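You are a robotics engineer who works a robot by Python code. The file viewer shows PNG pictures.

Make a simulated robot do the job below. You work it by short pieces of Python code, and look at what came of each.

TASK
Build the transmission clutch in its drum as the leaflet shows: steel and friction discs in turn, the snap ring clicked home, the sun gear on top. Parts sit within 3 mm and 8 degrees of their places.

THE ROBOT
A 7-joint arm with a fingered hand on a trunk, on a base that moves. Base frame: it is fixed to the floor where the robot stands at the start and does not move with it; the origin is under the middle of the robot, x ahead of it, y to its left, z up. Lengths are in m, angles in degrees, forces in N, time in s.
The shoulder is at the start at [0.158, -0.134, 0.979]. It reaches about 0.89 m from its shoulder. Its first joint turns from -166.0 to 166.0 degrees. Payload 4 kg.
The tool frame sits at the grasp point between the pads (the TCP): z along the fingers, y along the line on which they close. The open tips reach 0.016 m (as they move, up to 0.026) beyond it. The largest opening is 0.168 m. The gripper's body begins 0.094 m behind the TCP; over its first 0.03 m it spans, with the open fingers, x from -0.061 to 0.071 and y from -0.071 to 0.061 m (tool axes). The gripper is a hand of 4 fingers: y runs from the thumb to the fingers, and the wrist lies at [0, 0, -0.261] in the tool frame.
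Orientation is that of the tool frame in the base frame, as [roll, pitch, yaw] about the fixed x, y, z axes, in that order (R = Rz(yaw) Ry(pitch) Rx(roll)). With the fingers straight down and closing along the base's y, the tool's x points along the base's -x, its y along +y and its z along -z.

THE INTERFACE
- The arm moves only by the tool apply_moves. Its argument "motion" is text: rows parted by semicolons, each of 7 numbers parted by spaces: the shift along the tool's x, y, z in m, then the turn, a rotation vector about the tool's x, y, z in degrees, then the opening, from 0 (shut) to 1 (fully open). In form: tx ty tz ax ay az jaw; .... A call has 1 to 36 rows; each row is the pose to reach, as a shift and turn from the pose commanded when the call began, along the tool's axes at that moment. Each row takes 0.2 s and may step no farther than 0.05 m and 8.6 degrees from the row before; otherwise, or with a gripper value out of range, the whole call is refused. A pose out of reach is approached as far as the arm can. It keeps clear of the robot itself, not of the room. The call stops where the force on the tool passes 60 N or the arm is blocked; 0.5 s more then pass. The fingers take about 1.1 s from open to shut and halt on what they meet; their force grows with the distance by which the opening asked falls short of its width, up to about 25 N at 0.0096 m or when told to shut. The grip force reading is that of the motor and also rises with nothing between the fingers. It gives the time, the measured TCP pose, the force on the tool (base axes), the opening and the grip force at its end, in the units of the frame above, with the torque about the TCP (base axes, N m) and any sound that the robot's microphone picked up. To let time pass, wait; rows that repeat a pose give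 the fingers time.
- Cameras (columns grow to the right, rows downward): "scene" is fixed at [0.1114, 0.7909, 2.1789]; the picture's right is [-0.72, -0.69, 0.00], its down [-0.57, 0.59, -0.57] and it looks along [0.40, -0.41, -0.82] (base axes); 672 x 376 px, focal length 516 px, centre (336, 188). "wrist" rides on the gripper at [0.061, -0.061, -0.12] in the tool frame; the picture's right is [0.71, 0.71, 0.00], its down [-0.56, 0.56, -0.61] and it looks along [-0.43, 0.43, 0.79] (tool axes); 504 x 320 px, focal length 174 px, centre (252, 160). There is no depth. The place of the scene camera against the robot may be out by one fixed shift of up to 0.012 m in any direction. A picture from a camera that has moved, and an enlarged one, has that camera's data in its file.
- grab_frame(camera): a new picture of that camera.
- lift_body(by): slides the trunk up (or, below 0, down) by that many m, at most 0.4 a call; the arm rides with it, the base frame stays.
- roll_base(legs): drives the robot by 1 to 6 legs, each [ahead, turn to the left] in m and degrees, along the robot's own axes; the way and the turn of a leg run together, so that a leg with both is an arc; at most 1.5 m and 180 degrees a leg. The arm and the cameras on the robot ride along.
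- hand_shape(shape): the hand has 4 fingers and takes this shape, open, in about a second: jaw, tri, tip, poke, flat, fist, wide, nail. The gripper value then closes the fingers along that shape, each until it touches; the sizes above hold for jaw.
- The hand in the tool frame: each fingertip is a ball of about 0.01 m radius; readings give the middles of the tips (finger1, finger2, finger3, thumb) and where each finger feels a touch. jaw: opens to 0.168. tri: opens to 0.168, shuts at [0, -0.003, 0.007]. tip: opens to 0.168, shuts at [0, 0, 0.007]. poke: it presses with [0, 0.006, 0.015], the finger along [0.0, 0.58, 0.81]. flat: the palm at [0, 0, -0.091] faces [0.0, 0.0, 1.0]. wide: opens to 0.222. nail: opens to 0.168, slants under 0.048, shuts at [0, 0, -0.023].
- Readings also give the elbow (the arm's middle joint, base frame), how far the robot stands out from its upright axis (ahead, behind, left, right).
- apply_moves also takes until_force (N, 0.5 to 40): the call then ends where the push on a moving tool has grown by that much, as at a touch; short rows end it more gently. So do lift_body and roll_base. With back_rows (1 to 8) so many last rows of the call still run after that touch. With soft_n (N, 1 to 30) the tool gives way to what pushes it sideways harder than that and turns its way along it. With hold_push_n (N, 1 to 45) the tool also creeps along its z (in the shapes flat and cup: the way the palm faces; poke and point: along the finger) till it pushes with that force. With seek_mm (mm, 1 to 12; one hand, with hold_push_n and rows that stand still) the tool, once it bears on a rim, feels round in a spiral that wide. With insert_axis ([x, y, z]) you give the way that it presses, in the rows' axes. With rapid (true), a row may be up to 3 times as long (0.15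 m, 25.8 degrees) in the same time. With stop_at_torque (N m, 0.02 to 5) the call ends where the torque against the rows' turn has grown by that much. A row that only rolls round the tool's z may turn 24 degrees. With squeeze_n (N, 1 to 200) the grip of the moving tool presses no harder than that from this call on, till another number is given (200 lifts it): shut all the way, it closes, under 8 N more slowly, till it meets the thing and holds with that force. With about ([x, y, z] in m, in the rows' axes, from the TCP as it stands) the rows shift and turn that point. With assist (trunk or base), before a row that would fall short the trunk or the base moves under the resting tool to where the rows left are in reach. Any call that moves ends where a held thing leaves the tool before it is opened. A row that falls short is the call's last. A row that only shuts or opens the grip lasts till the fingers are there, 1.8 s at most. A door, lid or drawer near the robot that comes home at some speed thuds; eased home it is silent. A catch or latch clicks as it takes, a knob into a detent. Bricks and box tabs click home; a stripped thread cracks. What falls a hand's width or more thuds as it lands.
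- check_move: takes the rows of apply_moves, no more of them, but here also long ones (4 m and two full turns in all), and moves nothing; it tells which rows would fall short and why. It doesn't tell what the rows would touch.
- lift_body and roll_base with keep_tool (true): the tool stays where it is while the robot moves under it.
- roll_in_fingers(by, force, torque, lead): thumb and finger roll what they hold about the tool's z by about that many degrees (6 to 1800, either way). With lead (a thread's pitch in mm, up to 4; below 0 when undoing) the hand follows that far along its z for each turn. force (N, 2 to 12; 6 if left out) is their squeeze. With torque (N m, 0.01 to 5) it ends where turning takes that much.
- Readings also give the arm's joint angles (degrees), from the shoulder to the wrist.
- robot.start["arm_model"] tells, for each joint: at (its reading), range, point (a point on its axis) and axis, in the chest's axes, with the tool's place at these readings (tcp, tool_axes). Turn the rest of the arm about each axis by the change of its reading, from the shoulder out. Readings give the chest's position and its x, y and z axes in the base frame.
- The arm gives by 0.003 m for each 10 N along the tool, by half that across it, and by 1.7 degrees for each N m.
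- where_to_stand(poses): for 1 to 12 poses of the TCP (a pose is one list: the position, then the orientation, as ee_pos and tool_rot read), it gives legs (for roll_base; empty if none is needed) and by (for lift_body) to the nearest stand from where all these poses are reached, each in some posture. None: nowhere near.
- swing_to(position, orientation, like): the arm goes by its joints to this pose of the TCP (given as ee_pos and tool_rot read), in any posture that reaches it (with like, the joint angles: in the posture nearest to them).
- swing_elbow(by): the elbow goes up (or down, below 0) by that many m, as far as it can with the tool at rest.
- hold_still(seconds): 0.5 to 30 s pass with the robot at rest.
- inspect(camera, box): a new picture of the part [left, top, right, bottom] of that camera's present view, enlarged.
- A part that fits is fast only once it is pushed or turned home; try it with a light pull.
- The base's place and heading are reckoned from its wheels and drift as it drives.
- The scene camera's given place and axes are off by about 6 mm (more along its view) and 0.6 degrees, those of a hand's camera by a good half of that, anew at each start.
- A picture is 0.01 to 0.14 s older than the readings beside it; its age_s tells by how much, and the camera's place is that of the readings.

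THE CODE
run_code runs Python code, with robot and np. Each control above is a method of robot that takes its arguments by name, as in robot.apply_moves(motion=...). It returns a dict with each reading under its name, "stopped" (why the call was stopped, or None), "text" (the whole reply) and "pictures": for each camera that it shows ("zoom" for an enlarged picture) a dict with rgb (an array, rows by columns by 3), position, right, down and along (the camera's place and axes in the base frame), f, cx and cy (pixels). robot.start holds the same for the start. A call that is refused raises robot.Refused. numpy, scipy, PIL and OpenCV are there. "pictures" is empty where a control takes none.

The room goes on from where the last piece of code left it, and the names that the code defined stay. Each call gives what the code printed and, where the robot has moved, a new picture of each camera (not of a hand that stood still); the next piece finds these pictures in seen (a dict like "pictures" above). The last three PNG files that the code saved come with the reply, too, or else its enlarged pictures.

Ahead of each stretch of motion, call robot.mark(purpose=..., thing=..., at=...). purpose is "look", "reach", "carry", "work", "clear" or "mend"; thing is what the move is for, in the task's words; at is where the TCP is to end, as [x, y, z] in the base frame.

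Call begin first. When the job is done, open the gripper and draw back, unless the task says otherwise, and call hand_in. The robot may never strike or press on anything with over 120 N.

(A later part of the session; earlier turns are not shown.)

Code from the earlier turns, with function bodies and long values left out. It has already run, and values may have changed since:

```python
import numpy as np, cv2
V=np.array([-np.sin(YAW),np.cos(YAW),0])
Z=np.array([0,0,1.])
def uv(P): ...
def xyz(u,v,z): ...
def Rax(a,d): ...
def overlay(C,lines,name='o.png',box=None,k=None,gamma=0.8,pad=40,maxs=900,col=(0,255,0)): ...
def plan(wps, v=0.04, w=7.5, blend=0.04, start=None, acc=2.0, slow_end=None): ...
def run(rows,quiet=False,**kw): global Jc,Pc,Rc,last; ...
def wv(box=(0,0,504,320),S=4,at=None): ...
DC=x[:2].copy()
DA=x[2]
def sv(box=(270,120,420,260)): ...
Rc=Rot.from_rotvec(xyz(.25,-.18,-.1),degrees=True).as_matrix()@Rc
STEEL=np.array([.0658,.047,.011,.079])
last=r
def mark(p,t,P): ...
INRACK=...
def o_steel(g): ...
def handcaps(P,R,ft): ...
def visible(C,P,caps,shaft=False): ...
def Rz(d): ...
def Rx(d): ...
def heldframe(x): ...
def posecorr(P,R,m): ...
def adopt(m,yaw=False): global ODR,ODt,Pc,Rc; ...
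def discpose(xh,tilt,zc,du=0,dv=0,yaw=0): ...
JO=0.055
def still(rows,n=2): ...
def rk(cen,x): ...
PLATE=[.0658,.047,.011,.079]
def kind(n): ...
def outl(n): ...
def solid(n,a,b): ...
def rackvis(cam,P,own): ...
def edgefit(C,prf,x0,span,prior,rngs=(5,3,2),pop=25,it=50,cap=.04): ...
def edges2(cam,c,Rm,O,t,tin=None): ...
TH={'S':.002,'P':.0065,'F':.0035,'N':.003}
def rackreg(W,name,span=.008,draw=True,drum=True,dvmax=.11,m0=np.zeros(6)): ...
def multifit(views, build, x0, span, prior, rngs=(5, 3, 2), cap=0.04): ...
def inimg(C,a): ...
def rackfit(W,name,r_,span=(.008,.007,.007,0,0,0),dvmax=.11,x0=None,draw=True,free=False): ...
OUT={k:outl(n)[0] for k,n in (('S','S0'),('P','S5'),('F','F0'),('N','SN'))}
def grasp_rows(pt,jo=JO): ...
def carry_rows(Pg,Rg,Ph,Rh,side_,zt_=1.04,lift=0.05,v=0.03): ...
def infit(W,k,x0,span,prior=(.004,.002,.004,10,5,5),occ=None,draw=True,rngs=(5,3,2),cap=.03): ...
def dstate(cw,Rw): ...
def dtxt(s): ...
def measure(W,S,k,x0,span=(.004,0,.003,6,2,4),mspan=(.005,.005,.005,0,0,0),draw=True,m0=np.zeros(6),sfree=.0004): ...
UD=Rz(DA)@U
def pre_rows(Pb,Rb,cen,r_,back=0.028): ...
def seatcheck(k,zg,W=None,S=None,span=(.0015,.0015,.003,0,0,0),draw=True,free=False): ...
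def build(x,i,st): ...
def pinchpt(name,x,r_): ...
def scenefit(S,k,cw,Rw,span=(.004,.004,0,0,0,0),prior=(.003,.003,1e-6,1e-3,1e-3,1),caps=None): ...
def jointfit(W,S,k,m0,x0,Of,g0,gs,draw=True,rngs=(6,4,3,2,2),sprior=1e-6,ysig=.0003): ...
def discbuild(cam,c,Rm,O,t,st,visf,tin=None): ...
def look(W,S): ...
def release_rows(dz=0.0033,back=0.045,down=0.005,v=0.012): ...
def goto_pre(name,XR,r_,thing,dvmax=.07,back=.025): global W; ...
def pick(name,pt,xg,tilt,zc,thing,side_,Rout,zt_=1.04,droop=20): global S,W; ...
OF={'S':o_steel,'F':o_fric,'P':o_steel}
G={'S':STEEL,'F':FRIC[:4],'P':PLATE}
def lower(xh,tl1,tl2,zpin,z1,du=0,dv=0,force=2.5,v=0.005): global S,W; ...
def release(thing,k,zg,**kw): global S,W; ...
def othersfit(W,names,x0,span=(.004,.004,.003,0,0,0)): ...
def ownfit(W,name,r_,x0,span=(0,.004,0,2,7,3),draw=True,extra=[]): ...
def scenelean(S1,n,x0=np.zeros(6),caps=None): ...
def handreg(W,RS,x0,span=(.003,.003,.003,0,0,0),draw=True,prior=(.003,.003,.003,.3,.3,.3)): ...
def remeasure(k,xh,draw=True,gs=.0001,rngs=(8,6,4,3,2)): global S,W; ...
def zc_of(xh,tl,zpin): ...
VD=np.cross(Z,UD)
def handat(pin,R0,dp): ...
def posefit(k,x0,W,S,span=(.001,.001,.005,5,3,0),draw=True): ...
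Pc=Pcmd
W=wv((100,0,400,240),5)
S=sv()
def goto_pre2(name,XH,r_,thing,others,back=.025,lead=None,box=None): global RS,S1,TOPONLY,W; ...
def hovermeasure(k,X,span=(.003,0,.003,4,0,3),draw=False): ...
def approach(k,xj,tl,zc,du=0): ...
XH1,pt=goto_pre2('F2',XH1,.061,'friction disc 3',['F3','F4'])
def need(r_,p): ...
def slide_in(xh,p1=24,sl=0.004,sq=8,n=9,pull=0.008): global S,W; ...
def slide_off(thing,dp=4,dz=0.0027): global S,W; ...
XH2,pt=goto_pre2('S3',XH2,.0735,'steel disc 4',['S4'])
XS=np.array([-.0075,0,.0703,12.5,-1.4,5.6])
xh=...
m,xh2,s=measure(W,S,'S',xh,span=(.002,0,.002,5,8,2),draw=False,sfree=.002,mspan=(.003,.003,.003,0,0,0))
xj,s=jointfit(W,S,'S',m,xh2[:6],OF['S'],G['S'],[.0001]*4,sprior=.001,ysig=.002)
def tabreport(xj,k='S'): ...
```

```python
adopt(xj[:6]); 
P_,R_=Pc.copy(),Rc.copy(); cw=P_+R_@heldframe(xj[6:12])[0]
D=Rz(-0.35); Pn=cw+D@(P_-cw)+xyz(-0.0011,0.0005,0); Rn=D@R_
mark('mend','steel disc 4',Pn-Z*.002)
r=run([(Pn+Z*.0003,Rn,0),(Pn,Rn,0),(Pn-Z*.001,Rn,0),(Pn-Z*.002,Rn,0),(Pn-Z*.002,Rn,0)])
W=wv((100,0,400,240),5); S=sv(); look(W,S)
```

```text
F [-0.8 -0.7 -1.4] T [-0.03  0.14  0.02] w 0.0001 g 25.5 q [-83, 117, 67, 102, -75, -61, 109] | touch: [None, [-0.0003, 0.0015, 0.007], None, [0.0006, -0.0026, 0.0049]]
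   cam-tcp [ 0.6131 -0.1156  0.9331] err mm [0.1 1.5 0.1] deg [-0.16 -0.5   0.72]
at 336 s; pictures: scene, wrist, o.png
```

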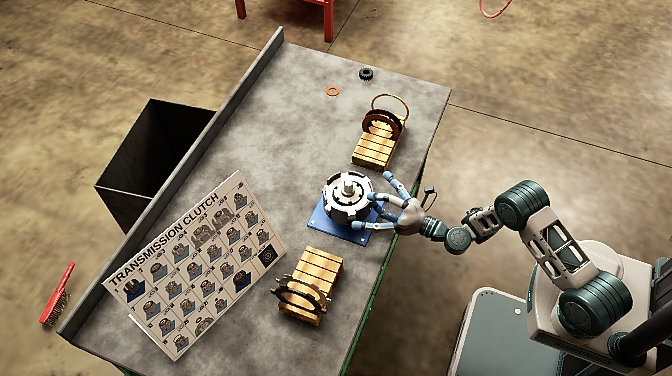

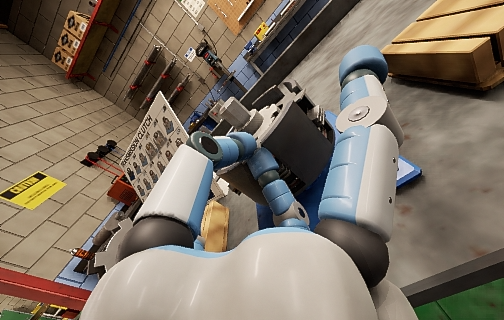

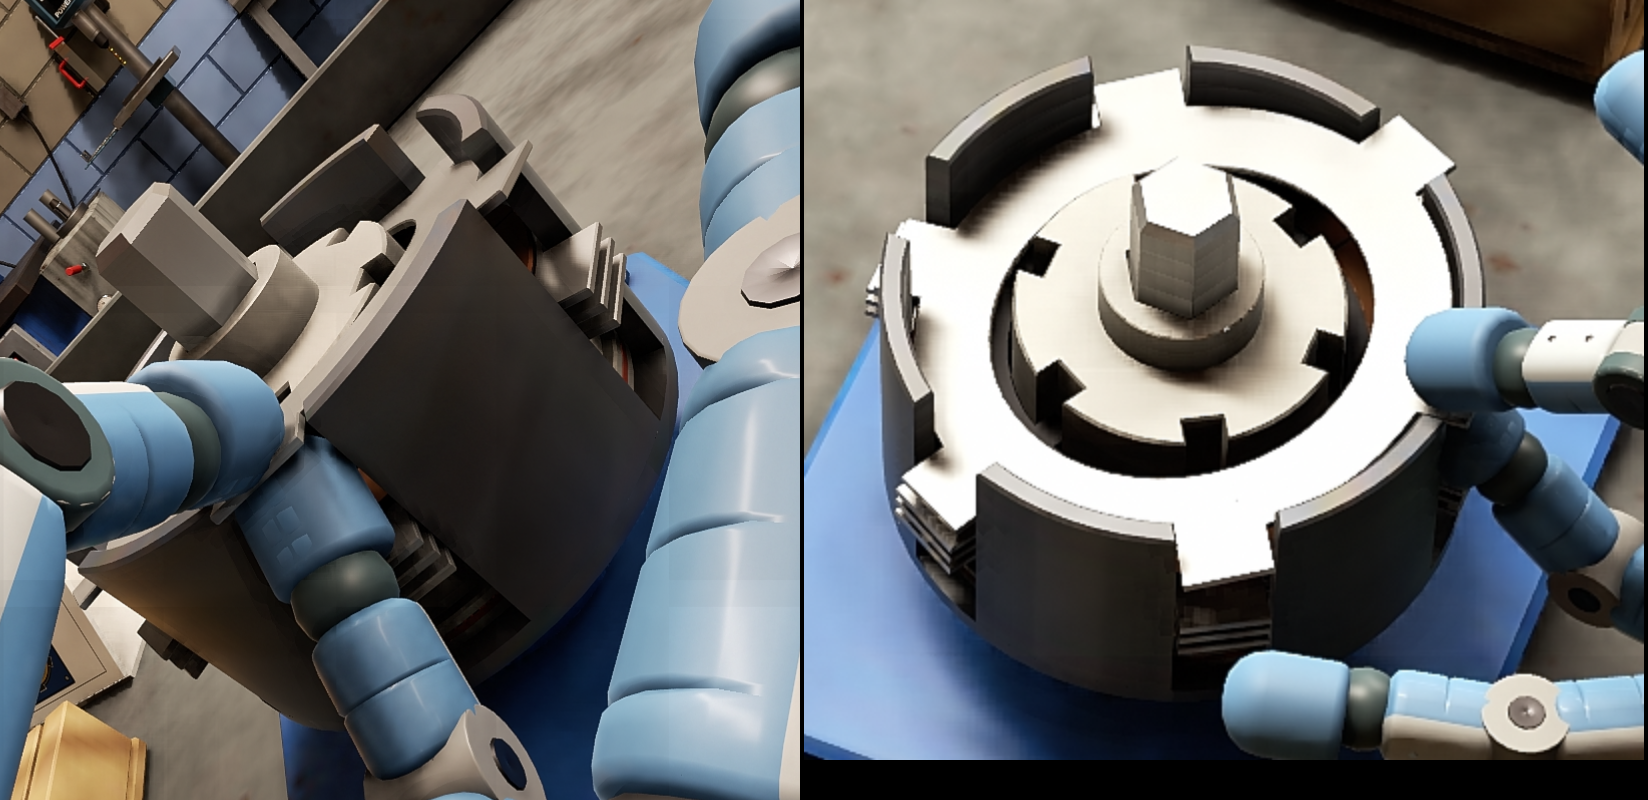

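```python
xs=release('steel disc 4','S',0.9076,dz=0.0035,down=0.003,back=0.035)
```

```text
check: every row is in reach
F [-0.2 -0.6 -0.5] T [-0.03  0.   -0.01] w 0.0092 g 0.1 q [-91, 126, 68, 104, -80, -61, 103]
   cam-tcp [ 0.5777 -0.1161  0.9329] err mm [-0.3  1.3 -0.6] deg [-0.12 -0.53  0.15]
  drumreg n=201 med=0.75 inl=0.77 [-0.3  1.1 -0.5] [-0.    0.17  0.06]
  seat  n=229/230 med=0.36 inl=0.92; n=82/85 med=0.58 inl=0.78; centre (0.5,0.4) z 0.9081 tilt 0.3 roll 0.1 yaw 0.10
at 338 s; pictures: scene, wrist, seat.png
```

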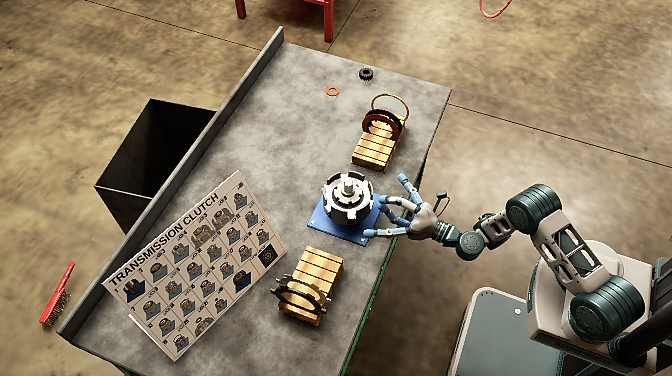

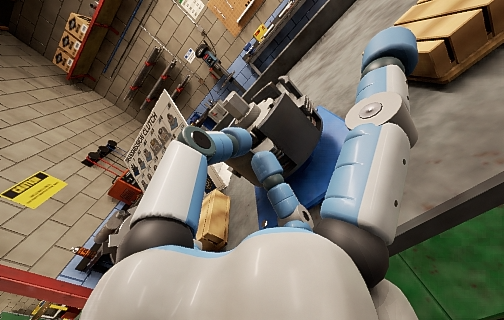

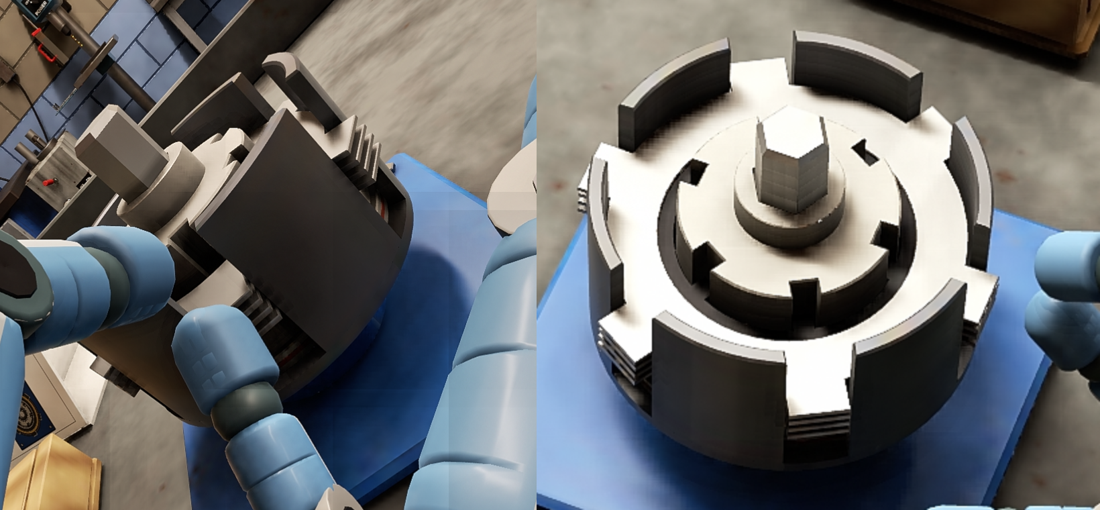

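```python
STACK=0.9089
XH1[:3]=[0.0,0.0015,-0.0015]
XH1,pt=goto_pre2('F3',XH1,.061,'friction disc 4',['F4'])
```

```text
F3  n=294/294 med=0.44 inl=0.88; [ 0.1 -0.6  0. ] [0.09 1.65 0.04]
F4  n=191/191 med=0.53 inl=0.83; [0.3 1.1 0. ] [-0.48 -1.75  0.16]
clear hand 22@16 rows 17
check: every row is in reach
F [ 0.2 -0.3 -0.1] T [0.02 0.   0.01] w 0.0086 g 0.0 q [-24, 75, 50, 52, -39, 51, 75]
   cam-tcp [ 0.6495 -0.4111  0.9677] err mm [ 2.1  1.6 -0.3] deg [-0.01 -0.58  0.46]
  hand  n=370/372 med=0.70 inl=0.71; [-2.1  2.  -0. ] [0.05 0.92 0.16]
  pinch in tool [-1.5 -0.6 29.7]
at 342 s; pictures: scene, wrist, o.png
```

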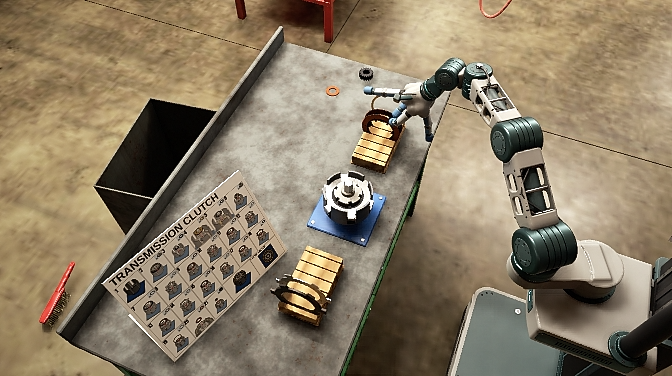

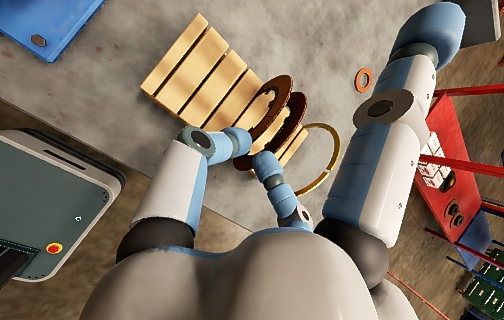

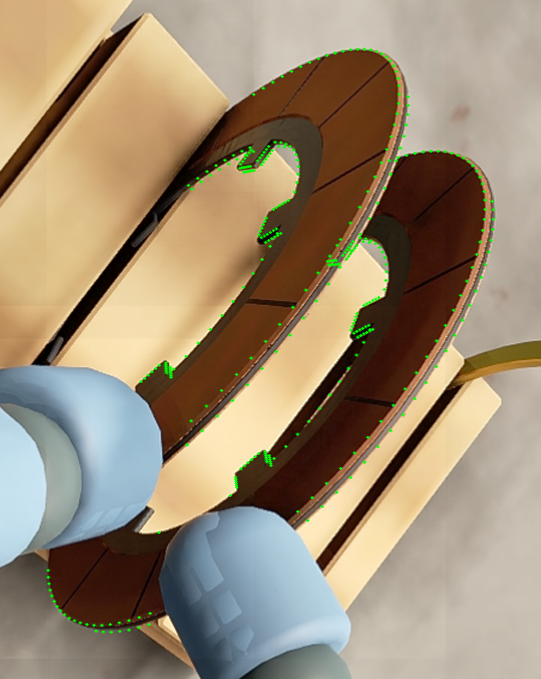

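```python
XF=np.array([-.0028,0,.0585,5.3,-.3,2.7])
if pick('F3',pt+Rc[:,2]*.0005,XF,12,0.955,'friction disc 4',0,.066,droop=10):
    xj,s=hovermeasure('F',XF,draw=True)
```

```text
clear hand 36@19 disc 31@16 rows 20
check: every row is in reach
F [-0.2  0.4 -0. ] T [-0.   -0.01 -0.03] w 0.0011 g 24.9 q [-24, 74, 53, 51, -37, 49, 73] | touch: [None, [-0.0001, 0.0004, 0.0053], None, [-0.0004, -0.0017, 0.0051]]
   cam-tcp [ 0.66   -0.41    0.9477] err mm [2.3 2.  0.6] deg [-0.03 -0.6   0.43]
   tips [-0.0001, 0.0066, 0.006] [0.0, -0.0081, 0.0043]
F [ 0.4 -0.  -1.3] T [-0.02  0.07  0.  ] w 0.0015 g 25.2 q [-66, 103, 46, 120, -62, -50, 120] | touch: [None, [0.0003, -0.0005, 0.0066], None, [-0.0003, -0.0022, 0.0049]]
   cam-tcp [ 0.628  -0.1156  0.9672] err mm [ 1.   1.6 -0.8] deg [-0.21 -0.47  0.71]
   tips [0.0005, 0.0065, 0.005] [0.0, -0.0081, 0.0043]
  drumreg n=117 med=0.39 inl=0.85 [ 0.8  1.4 -1.4] [-0.08 -0.2   0.38]
  scene only  n=281/281 med=0.37 inl=0.83; [-3.8 -0.8 57.7] [ 6.08 -0.24  3.  ]
  both  n=142/146 med=0.48 inl=0.88; n=281/281 med=0.37 inl=0.84; [-3.3  0.  58.3] [ 5.83 -0.19  3.09] scene shift [-0.4  0.1]
   centre (0.6,2.3) z 0.9533 tilt 12.3 roll -0.1 yaw 0.74
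  joint  n=142/146 med=0.50 inl=0.85; n=281/281 med=0.38 inl=0.88; n=120/122 med=0.40 inl=0.85; n=184/184 med=0.60 inl=0.85;
   m [ 0.7  1.4 -1.4] [-0.12 -0.18  0.39] held [-3.2 -0.  58.2] [ 5.84 -0.21  3.1 ] rest [-0.26  0.2   2.6   0.   65.01 41.41  4.03 34.78]
    centre (0.4,2.3) z 0.9534 tilt 12.4 roll -0.1 yaw 0.76
at 349 s; pictures: scene, wrist, o.png
```

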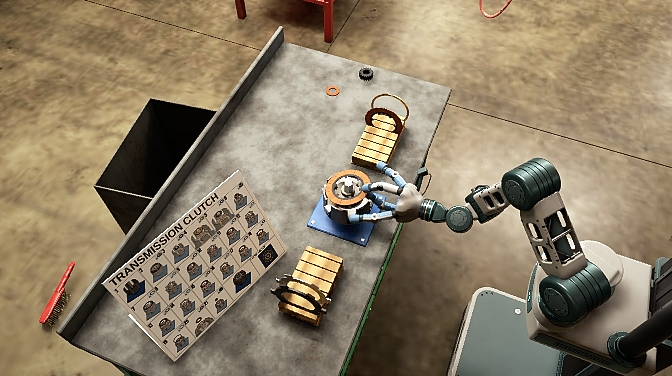

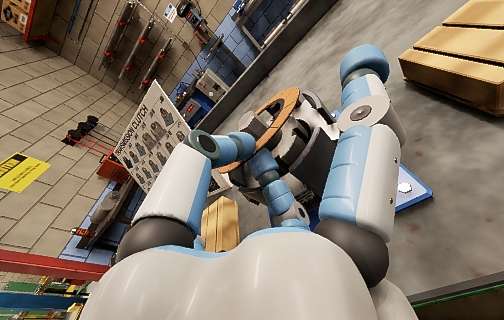

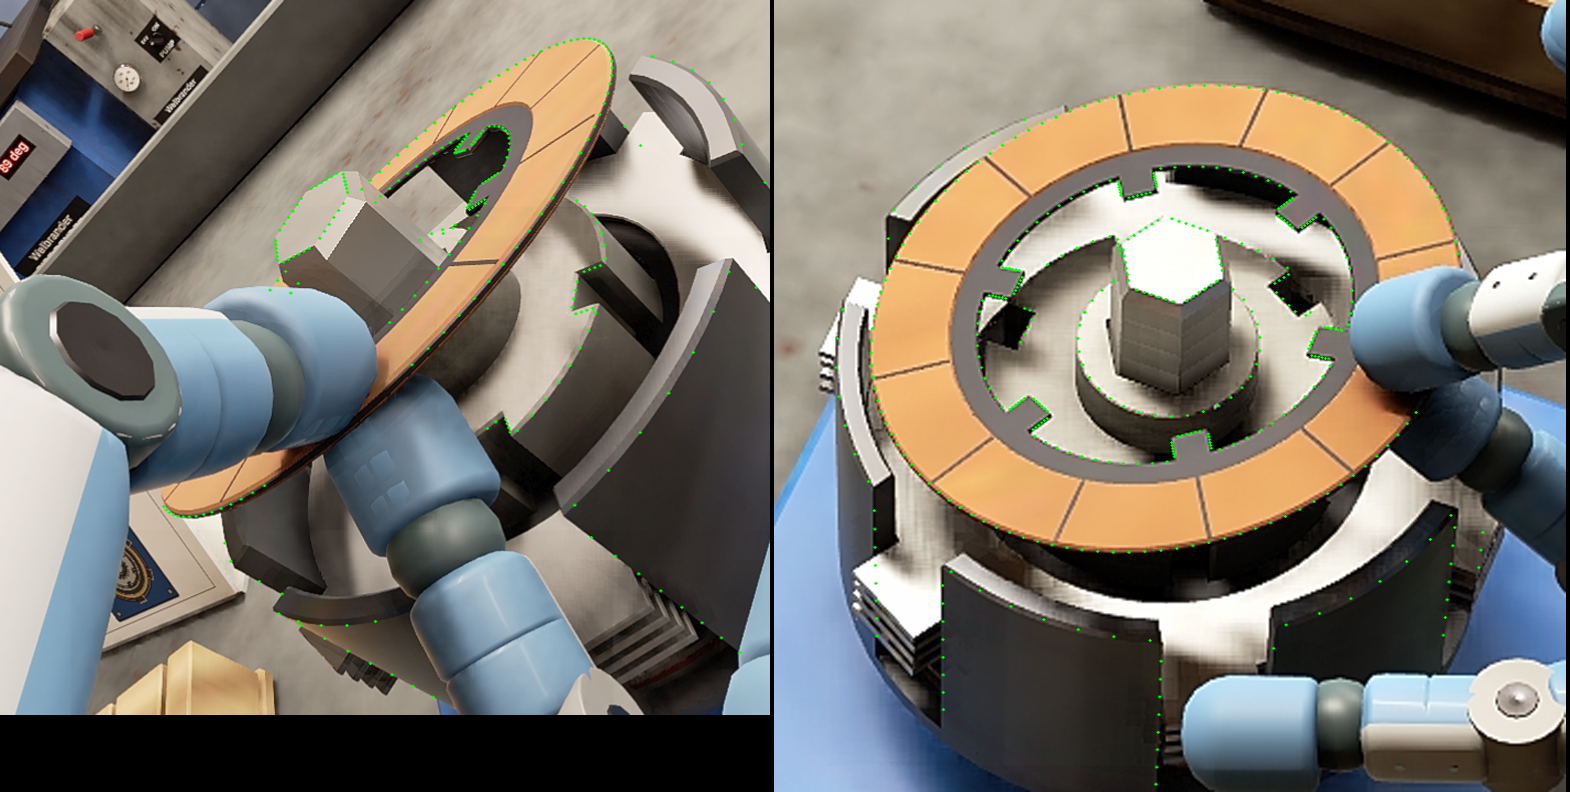

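```python
def enterF(xj,tl=13.5,du=0.001):
    xj,s=approach('F',xj,11.5,0.9405,du=du-.0002)
    if not(np.hypot(s[0]-du*1000,s[1])<1.7 and abs(s[5])<0.9): print('CHECK'); return xj,s
    adopt(xj[:6]); xh=xj[6:12].copy()
    zp=STACK+need(xh[2],tl-xh[3])+0.0008; print('zp',zp)
    P1,R1=discpose(xh,11.5,s[2]-0.001,du); P2,R2=discpose(xh,12,0.935,du); P3,R3=discpose(xh,tl,zc_of(xh,tl,zp),du)
    r=run(still(plan([(P1,R1,0),(P2,R2,0),(P3,R3,0)],v=0.003,w=1,blend=0.001,acc=1,slow_end=1),1),until_force=2.5)
    return remeasure('F',xh)
xj,s=enterF(xj)
```

```text
joint  n=146/151 med=0.53 inl=0.88; n=282/282 med=0.29 inl=0.91; n=125/134 med=0.36 inl=0.87; n=195/195 med=0.65 inl=0.82;
   m [-0.  -1.   0.8] [ 0.05 -0.14 -0.39] held [-3.2 -0.1 58.2] [ 5.9  -0.18  2.83] rest [-0.17  0.11  2.6  -0.   64.99 41.5   3.99 34.98]
    centre (0.8,-1.5) z 0.9415 tilt 11.4 roll -0.0 yaw -0.66
zp 0.94233822147494
F [ 0.9 -0.5 -1.3] T [ 0.03  0.05 -0.01] w 0.0015 g 25.2 q [-66, 103, 50, 118, -63, -51, 118] | touch: [None, [0.0008, -0.0004, 0.006], None, [-0.0001, -0.0021, 0.0045]]
   cam-tcp [ 0.6279 -0.1167  0.9438] err mm [-0.7  0.7  0.6] deg [-0.11 -0.52  0.44]
  joint  n=128/128 med=0.43 inl=0.87; n=252/252 med=0.33 inl=0.87; n=130/139 med=0.39 inl=0.86; n=229/231 med=0.50 inl=0.83;
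   m [-0.5 -0.2  0.1] [-0.07  0.01 -0.03] held [-3.6 -0.1 58.2] [ 5.53 -0.04  3.42] rest [-0.13  0.25  2.6   0.   65.   41.51  3.97 34.99]
    centre (0.7,0.2) z 0.9293 tilt 13.1 roll -0.2 yaw 0.52
at 352 s; pictures: scene, wrist, o.png
```

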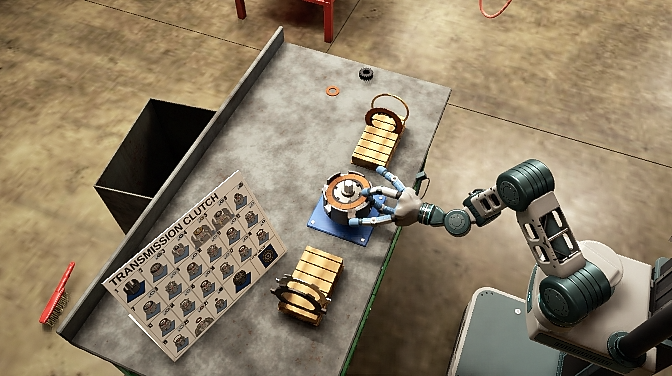

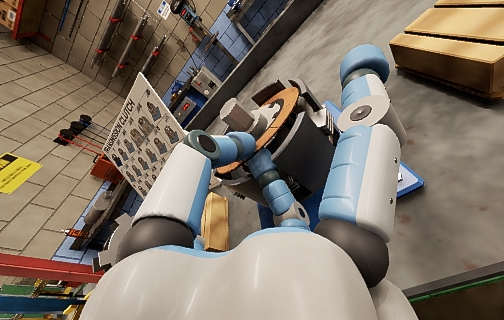

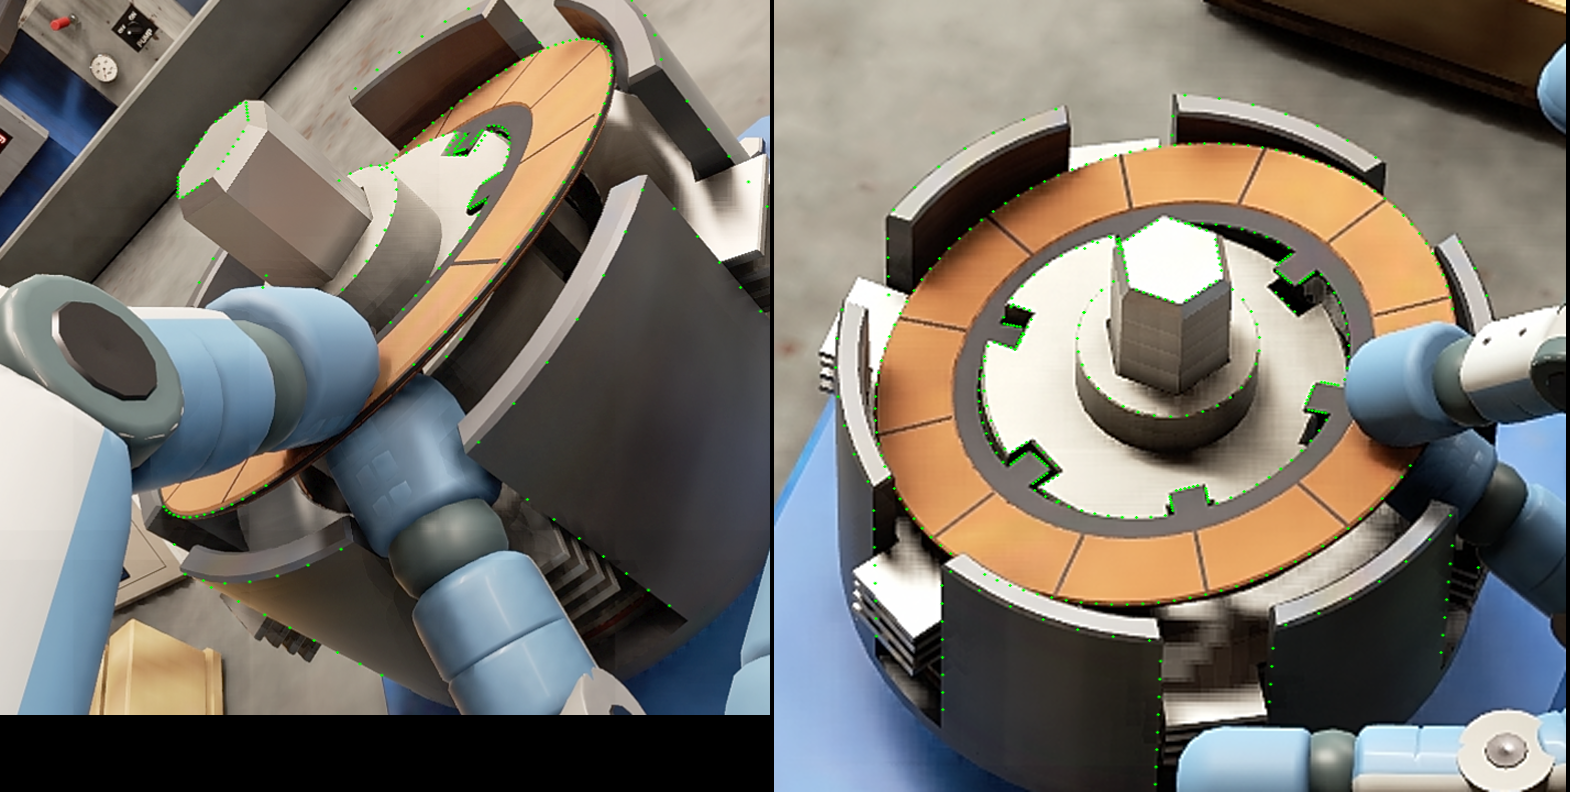

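```python
adopt(xj[:6]); xh=xj[6:12].copy()
r=slide_in(xh,p1=32,sl=0.0035,n=10,pull=0.0072)
xs,m,(cw,Rw)=posefit('F',[0,0,.924,5,0,0],W,S,span=(.001,.001,.003,4,3,0),draw=False)
print('near inner z',(cw+Rw[:,0]*.0415)[2],'far',(cw-Rw[:,0]*.0415)[2])
P_,R_=posecorr(Pc,Rc,m)
for tp in (r['touch'][1],r['touch'][3]):
    if tp is not None: print((uv(P_+R_@np.array(tp))-[DC[0],DC[1],0]).round(4))
```

```text
end pinch z 0.9305
check: every row is in reach
F [ 4.7  0.8 -1.7] T [ 0.02 -0.05  0.01] w 0.0002 g 8.3 q [-54, 81, 24, 126, -23, -25, 155] | touch: [None, [0.0002, 0.0019, 0.0041], None, [0.0003, -0.0026, 0.0085]]
   cam-tcp [ 0.6238 -0.118   0.9347] err mm [ 1.8 -0.3  0.5] deg [ 0.25 -0.77  0.45]
  drumreg n=200 med=0.80 inl=0.74 [ 2.5 -0.6  1.8] [ 0.2  -0.37 -0.26]
  pose  n=216/216 med=0.92 inl=0.75; n=119/126 med=0.42 inl=0.86; centre (-0.1,-0.1) z 0.9214 tilt 8.6 roll -2.2 yaw 0.71
near inner z 0.9276378496218717 far 0.915183558870969
[-0.0643 -0.0016  0.9322]
[-0.0582 -0.0019  0.9338]
at 355 s; pictures: scene, wrist, o.png
```

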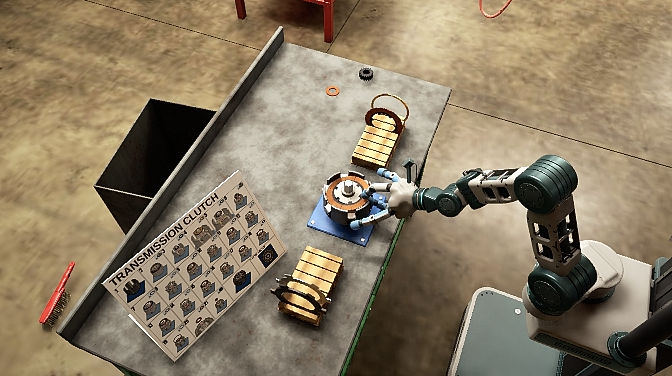

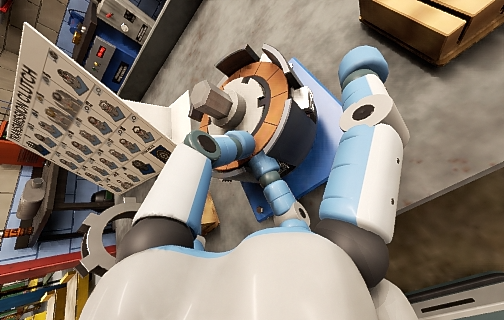

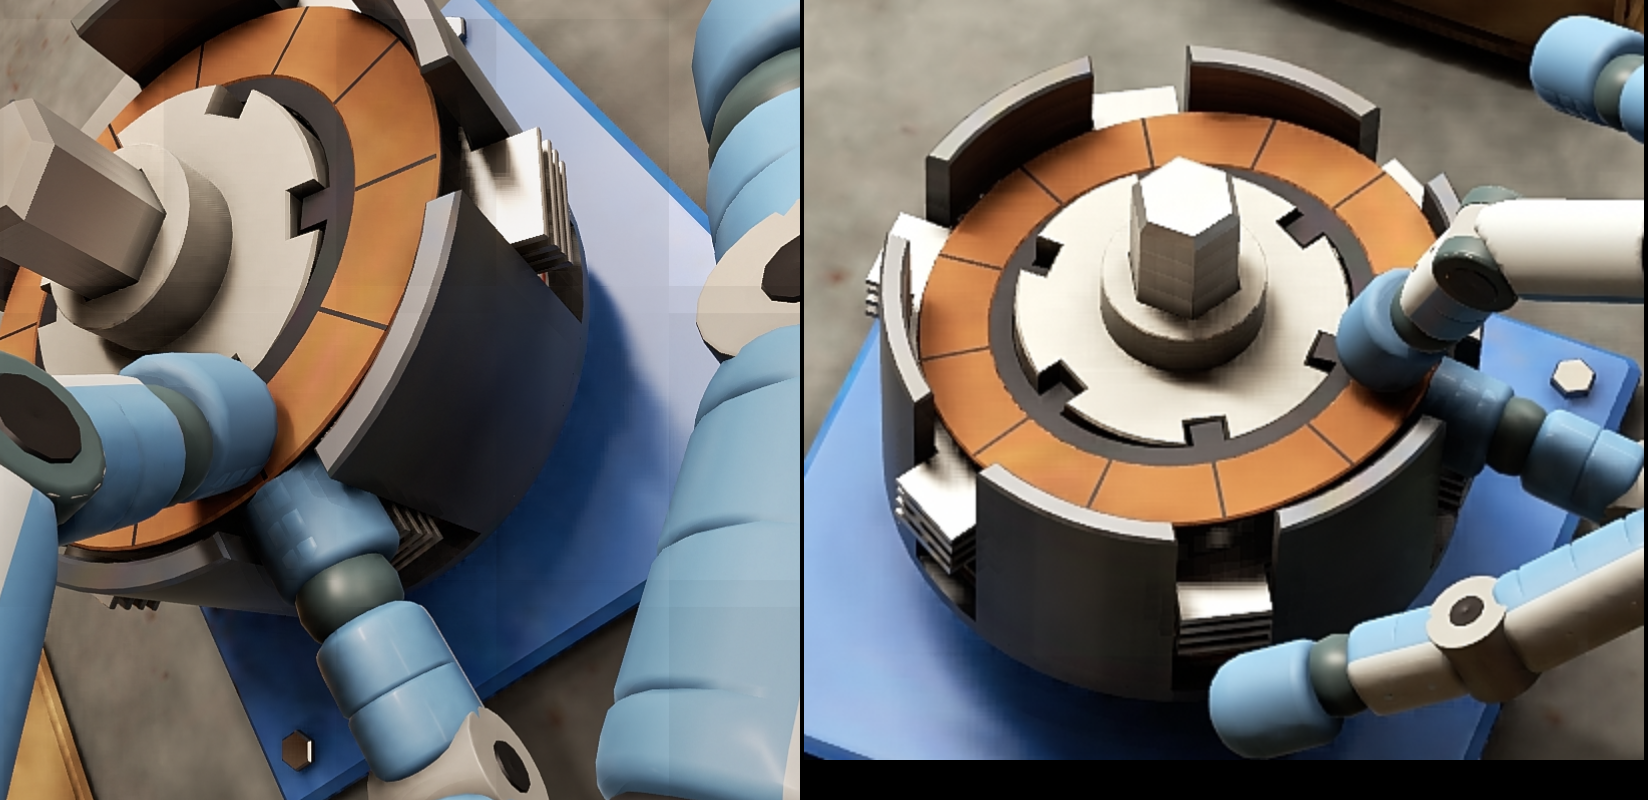

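```python
def slide_off(thing,dp=4,dz=0.0027):
    global W,S
    pin0=Pc+Rc[:,2]*0.007; R0=Rc.copy()
    def at(du,dz,dp,j=0): R=Rax(VD,dp)@R0; return pin0-UD*du+Z*dz-R[:,2]*0.007,R,j
    rows=[at(.0003,-dz*.4,dp*.4),at(.0008,-dz*.8,dp*.8),at(.002,-dz,dp),at(.005,-dz-.0003,dp),at(.011,-dz-.0006,dp),at(.021,-dz,dp,.02),at(.034,.004,dp,JO)]
    mark('clear',thing,rows[-1][0]); r=run(rows)
    W=wv((100,0,400,240),5); S=sv(); look(W,S); return r
r=slide_off('friction disc 4',dp=2,dz=0.004)
xs,m=seatcheck('F',0.9095,W,S,draw=False)
```

```text
F [ 0.1 -0.2 -0.2] T [ 0.   -0.02  0.  ] w 0.0101 g 0.1 q [-55, 85, 18, 133, -24, -22, 153]
   cam-tcp [ 0.5871 -0.1183  0.9383] err mm [-1.  -0.4 -0.1] deg [-0.05 -0.3   0.19]
  drumreg n=253 med=0.59 inl=0.79 [-0.9  0.5  1.6] [-0.03  0.34 -0.31]
  seat  n=169/169 med=0.64 inl=0.76; n=107/125 med=0.72 inl=0.76; centre (0.1,0.3) z 0.9094 tilt -0.3 roll 0.1 yaw 0.21
at 357 s; pictures: scene, wrist, o.png
```

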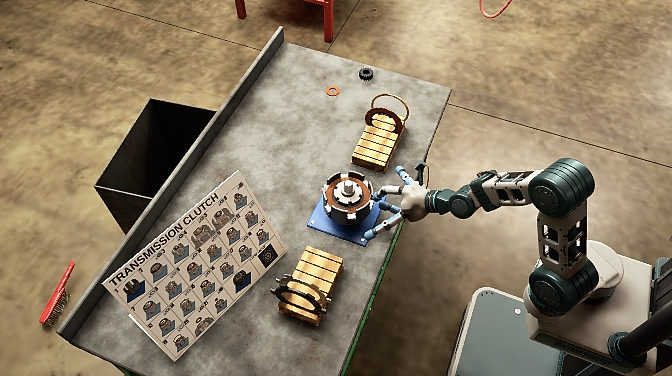

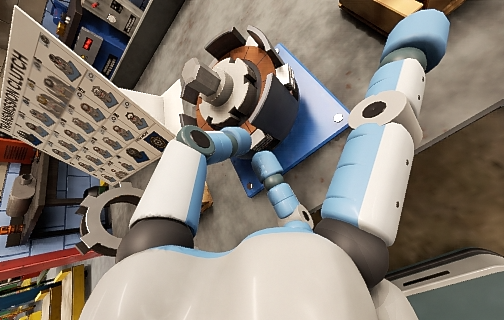

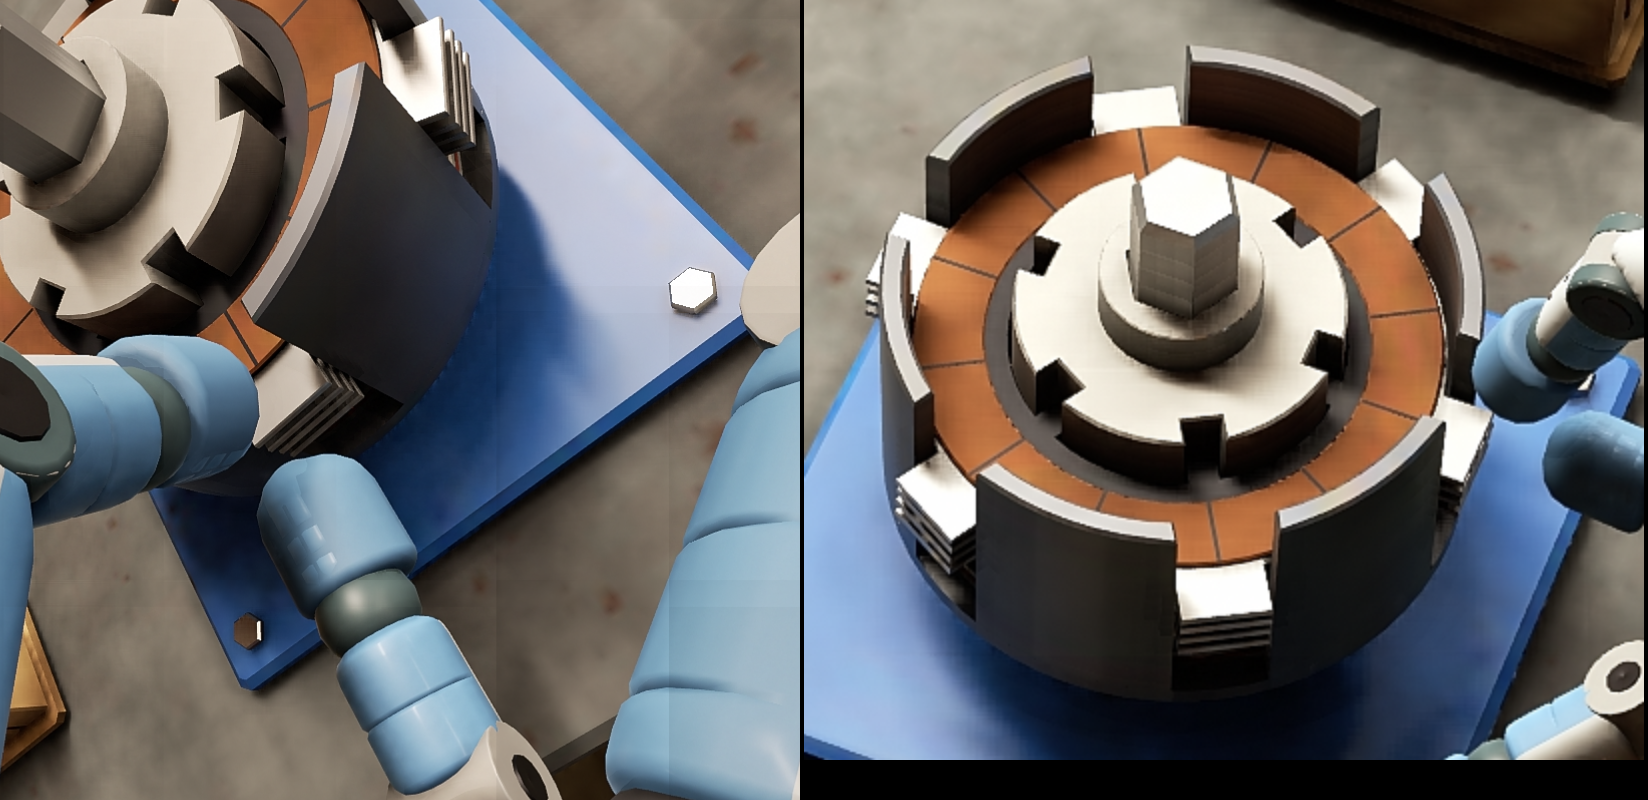

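```python
STACK=0.9114; TOPONLY=False
S1=sv((250,215,370,330)); caps=handcaps(Pc,Rc,last['fingertips'])
def build(x,i,st): return discbuild(S1['position'],*rk(INRACK['S5'][0],x),o_steel(x[7:11]),x[6],st,lambda a:rackvis(S1['position'],a,'S5')&visible(S1,a,caps)&inimg(S1,a))
xp,txt,L=multifit([S1],build,np.r_[np.zeros(6),.0065,STEEL],np.r_[0,.003,0,0,3,0,.002,0,.002,0,0],np.r_[.001,.003,1e-6,2,3,2,.002,[.001]*4],cap=.025)
print(txt,(xp[:3]*1000).round(1),xp[3:6].round(2),(xp[6:]*1000).round(2))
overlay(S1,L,'plate.png',k=2.5,pad=40,gamma=.6)
PLATE[:]=xp[7:11]; TH['P']=xp[6]; OUT['P']=o_steel(PLATE)
XH2,pt=goto_pre2('S4',XH2,.0735,'steel disc 5',['S5'])
```

```text
n=331/333 med=0.21 inl=0.95; [-0.2  0.7 -0. ] [0.05 0.1  0.04] [ 5.64 66.28 47.38 10.88 78.3 ]
S4  n=296/296 med=0.31 inl=0.88; [0.  3.4 0. ] [ 0.06 -0.92  0.02]
S5  n=330/332 med=0.23 inl=0.95; [-0.1  0.7 -0. ] [0.05 0.1  0.04]
clear hand 21@14 rows 15
check: every row is in reach
F [ 0.3 -0.3 -0.5] T [0.01 0.04 0.01] w 0.0105 g 0.1 q [-62, 36, 32, 77, 17, 42, 101]
   cam-tcp [0.6335 0.2033 0.9906] err mm [-1.7  1.9  2.2] deg [-0.11 -0.35  0.29]
  hand  n=454/460 med=0.48 inl=0.91; [-1.8 -4.9 -3.9] [0.28 0.47 0.38]
  pinch in tool [-1.7  1.  31.8]
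at 360 s; pictures: scene, wrist, plate.png, o.png
```

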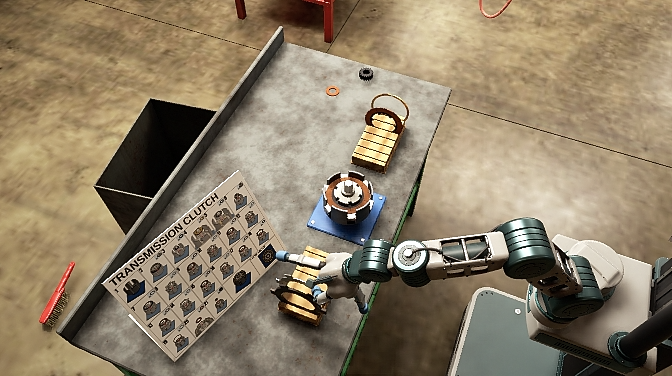

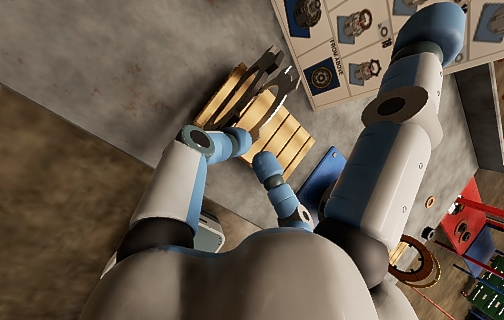

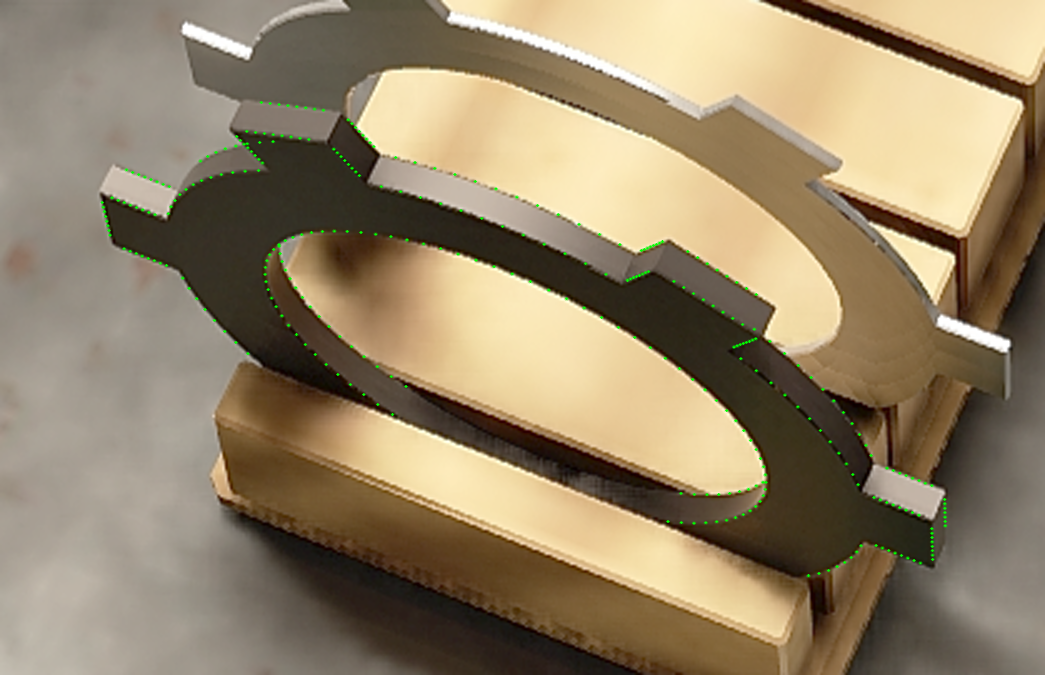

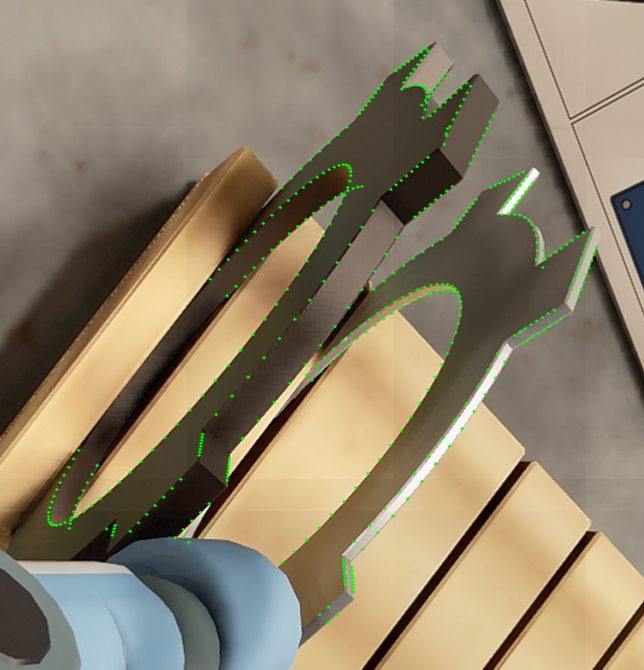

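```python
XS=np.array([-.008,0,.0708,12.4,-1.6,6.0])
if pick('S4',pt,XS,10,0.957,'steel disc 5',-1,.079):
    xj,s=hovermeasure('S',XS,draw=True)
```

```text
clear hand 37@20 disc 31@20 rows 21
check: every row is in reach
F [ 0.2 -0.2  0.1] T [-0.01 -0.01  0.01] w 0.0 g 25.1 q [-61, 36, 35, 77, 16, 39, 102] | touch: [None, [0.0002, 0.0012, 0.0063], None, [0.0004, -0.0008, 0.0056]]
   cam-tcp [0.6445 0.2008 0.9665] err mm [-1.6  0.4  0.5] deg [-0.07 -0.37  0.3 ]
   tips [0.0005, 0.0078, 0.0066] [-0.0012, -0.0067, 0.0046]
F [ 0.3 -0.4 -1.5] T [0.03 0.13 0.01] w 0.0001 g 25.3 q [-75, 112, 60, 111, -80, -59, 104] | touch: [None, [-0.0005, 0.001, 0.0069], None, [-0.0006, -0.0013, 0.0037]]
   cam-tcp [ 0.6137 -0.1172  0.969 ] err mm [-0.4  0.2 -0.1] deg [ 0.07 -0.25  0.44]
   tips [0.0003, 0.0067, 0.0056] [0.0003, -0.0081, 0.0055]
  drumreg n=143 med=0.40 inl=0.85 [-0.3 -0.2 -0.5] [ 0.2  -0.01  0.07]
  scene only  n=281/281 med=0.23 inl=0.98; [-7.6 -0.7 69.7] [11.67 -1.44  6.56]
  both  n=169/169 med=0.58 inl=0.82; n=280/280 med=0.31 inl=0.97; [-7.4 -0.1 71.1] [11.85 -1.41  6.59] scene shift [-1.1 -0.4]
   centre (0.1,-0.7) z 0.9573 tilt 9.4 roll -0.4 yaw 0.61
  joint  n=169/169 med=0.61 inl=0.84; n=280/280 med=0.25 inl=0.98; n=143/143 med=0.47 inl=0.85; n=186/186 med=0.53 inl=0.87;
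   m [-0.4 -0.1 -0.6] [ 0.18 -0.14 -0.07] held [-7.2 -0.4 70.1] [11.92 -1.42  6.74] rest [-0.06  0.06  2.   -0.   66.03 47.31 10.98 78.39]
    centre (-1.0,-0.9) z 0.9577 tilt 9.4 roll -0.4 yaw 0.63
at 368 s; pictures: scene, wrist, o.png
```

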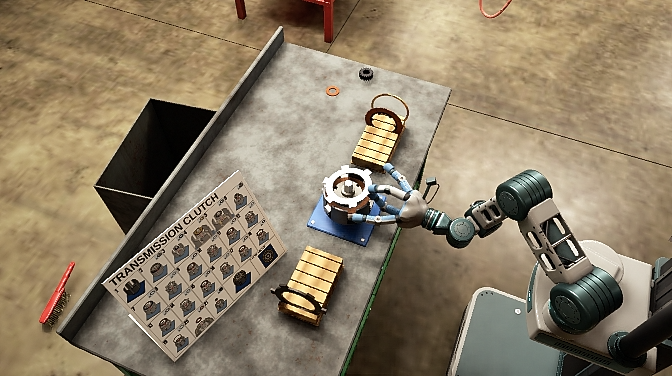

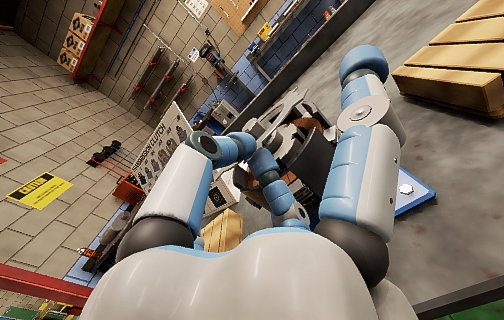

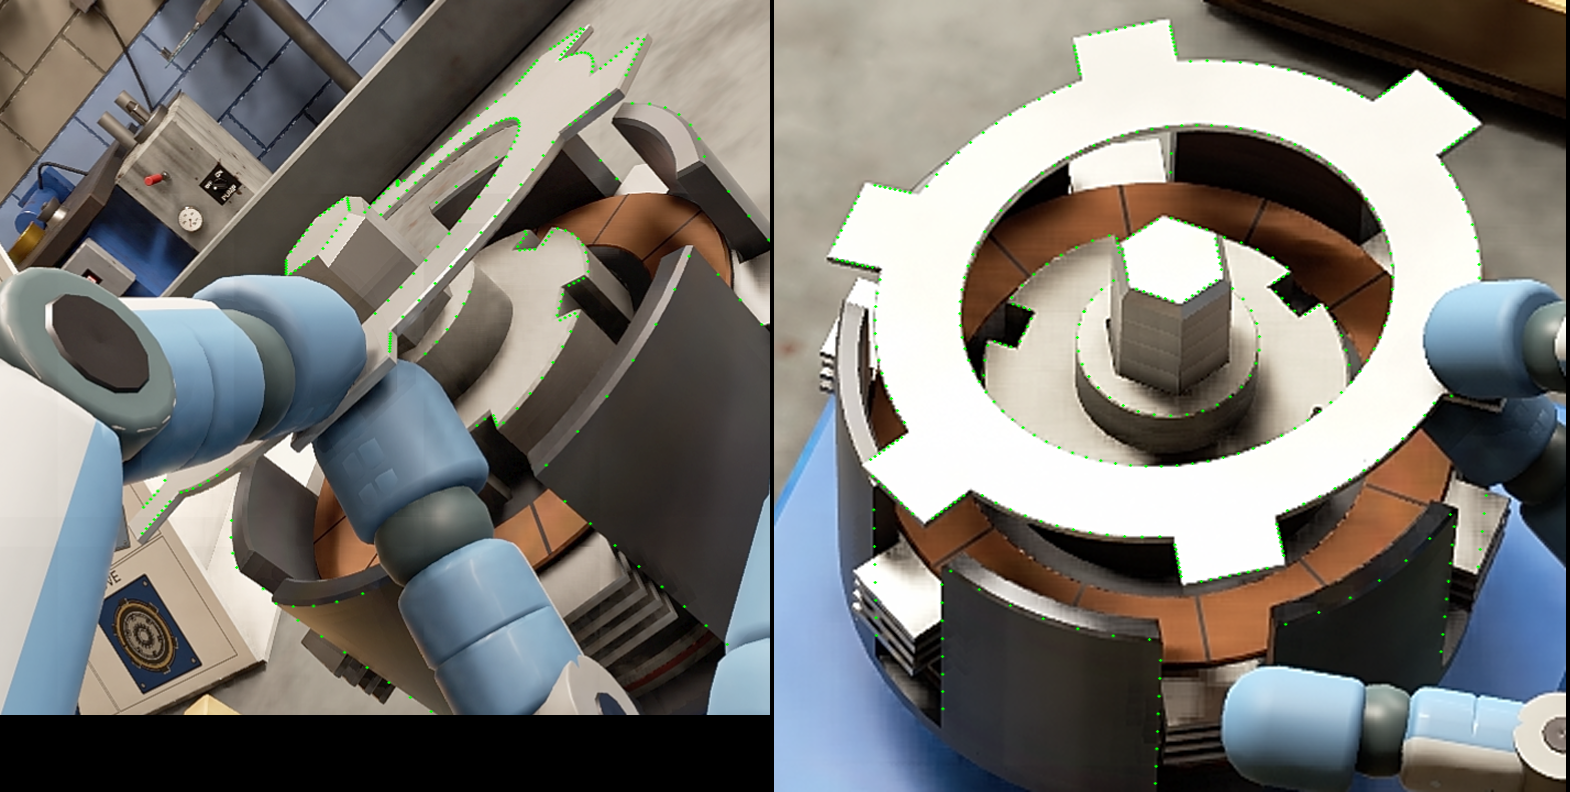

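```python
xj,s=approach('S',xj,10,0.9505)
def lower2(xh,tl,zpin,z1,du=(0.0002,-0.0003),force=2.5):
    P1,R1=discpose(xh,tl,z1,du[0]); zc=zc_of(xh,tl,zpin); P2,R2=discpose(xh,tl,0.9405,0); P3,R3=discpose(xh,tl,zc,du[1])
    return run(still(plan([(P1,R1,0),(P2,R2,0),(P3,R3,0)],v=0.004,w=1,blend=0.001,acc=1,slow_end=1),1),until_force=force)
if np.hypot(s[0],s[1])<1.6 and abs(s[5])<0.8:
    adopt(xj[:6]); xh=xj[6:12].copy()
    r=lower2(xh,10.3,0.9089+need(xh[2],10.3-xh[3])+.0005,s[2]-.0015)
    xj,s=remeasure('S',xh); tabreport(xj)
```

```text
joint  n=167/169 med=0.55 inl=0.84; n=281/281 med=0.26 inl=0.98; n=119/120 med=0.40 inl=0.81; n=198/198 med=0.49 inl=0.83;
   m [ 0.5  0.1 -0.3] [ 0.18  0.14 -0.04] held [-7.2 -0.5 70. ] [12.93 -1.37  6.77] rest [-0.07  0.16  2.   -0.   66.03 47.29 10.97 78.38]
    centre (0.1,0.2) z 0.9489 tilt 11.1 roll -0.4 yaw -0.03
F [ 0.3 -0.4 -2. ] T [0.02 0.13 0.03] w 0.0001 g 24.6 q [-78, 113, 67, 105, -82, -61, 101] | touch: [None, [0.0007, 0.0006, 0.0073], None, [-0.0004, -0.0019, 0.0041]]
   cam-tcp [ 0.6151 -0.1154  0.9377] err mm [ 0.3  0.3 -0.3] deg [-0.29 -0.18  0.61]
  joint  n=134/134 med=0.55 inl=0.93; n=261/261 med=0.28 inl=0.94; n=138/143 med=0.47 inl=0.71; n=248/250 med=0.46 inl=0.88;
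   m [-0.4  0.4  0.9] [-0.09  0.33  0.01] held [-7.4 -0.5 70. ] [13.13 -1.41  6.76] rest [ 0.04  0.17  2.    0.   66.01 47.3  11.01 78.4 ]
    centre (-0.7,0.5) z 0.9265 tilt 10.8 roll 0.1 yaw 0.01
   tab 0 side offset -0.5 mm z 0.9397
   tab 60 side offset -0.3 mm z 0.9332
   tab 120 side offset -0.9 mm z 0.9200
   tab 180 side offset 0.5 mm z 0.9132
   tab 240 side offset 1.4 mm z 0.9197
   tab 300 side offset -0.2 mm z 0.9330
at 371 s; pictures: scene, wrist, o.png
```

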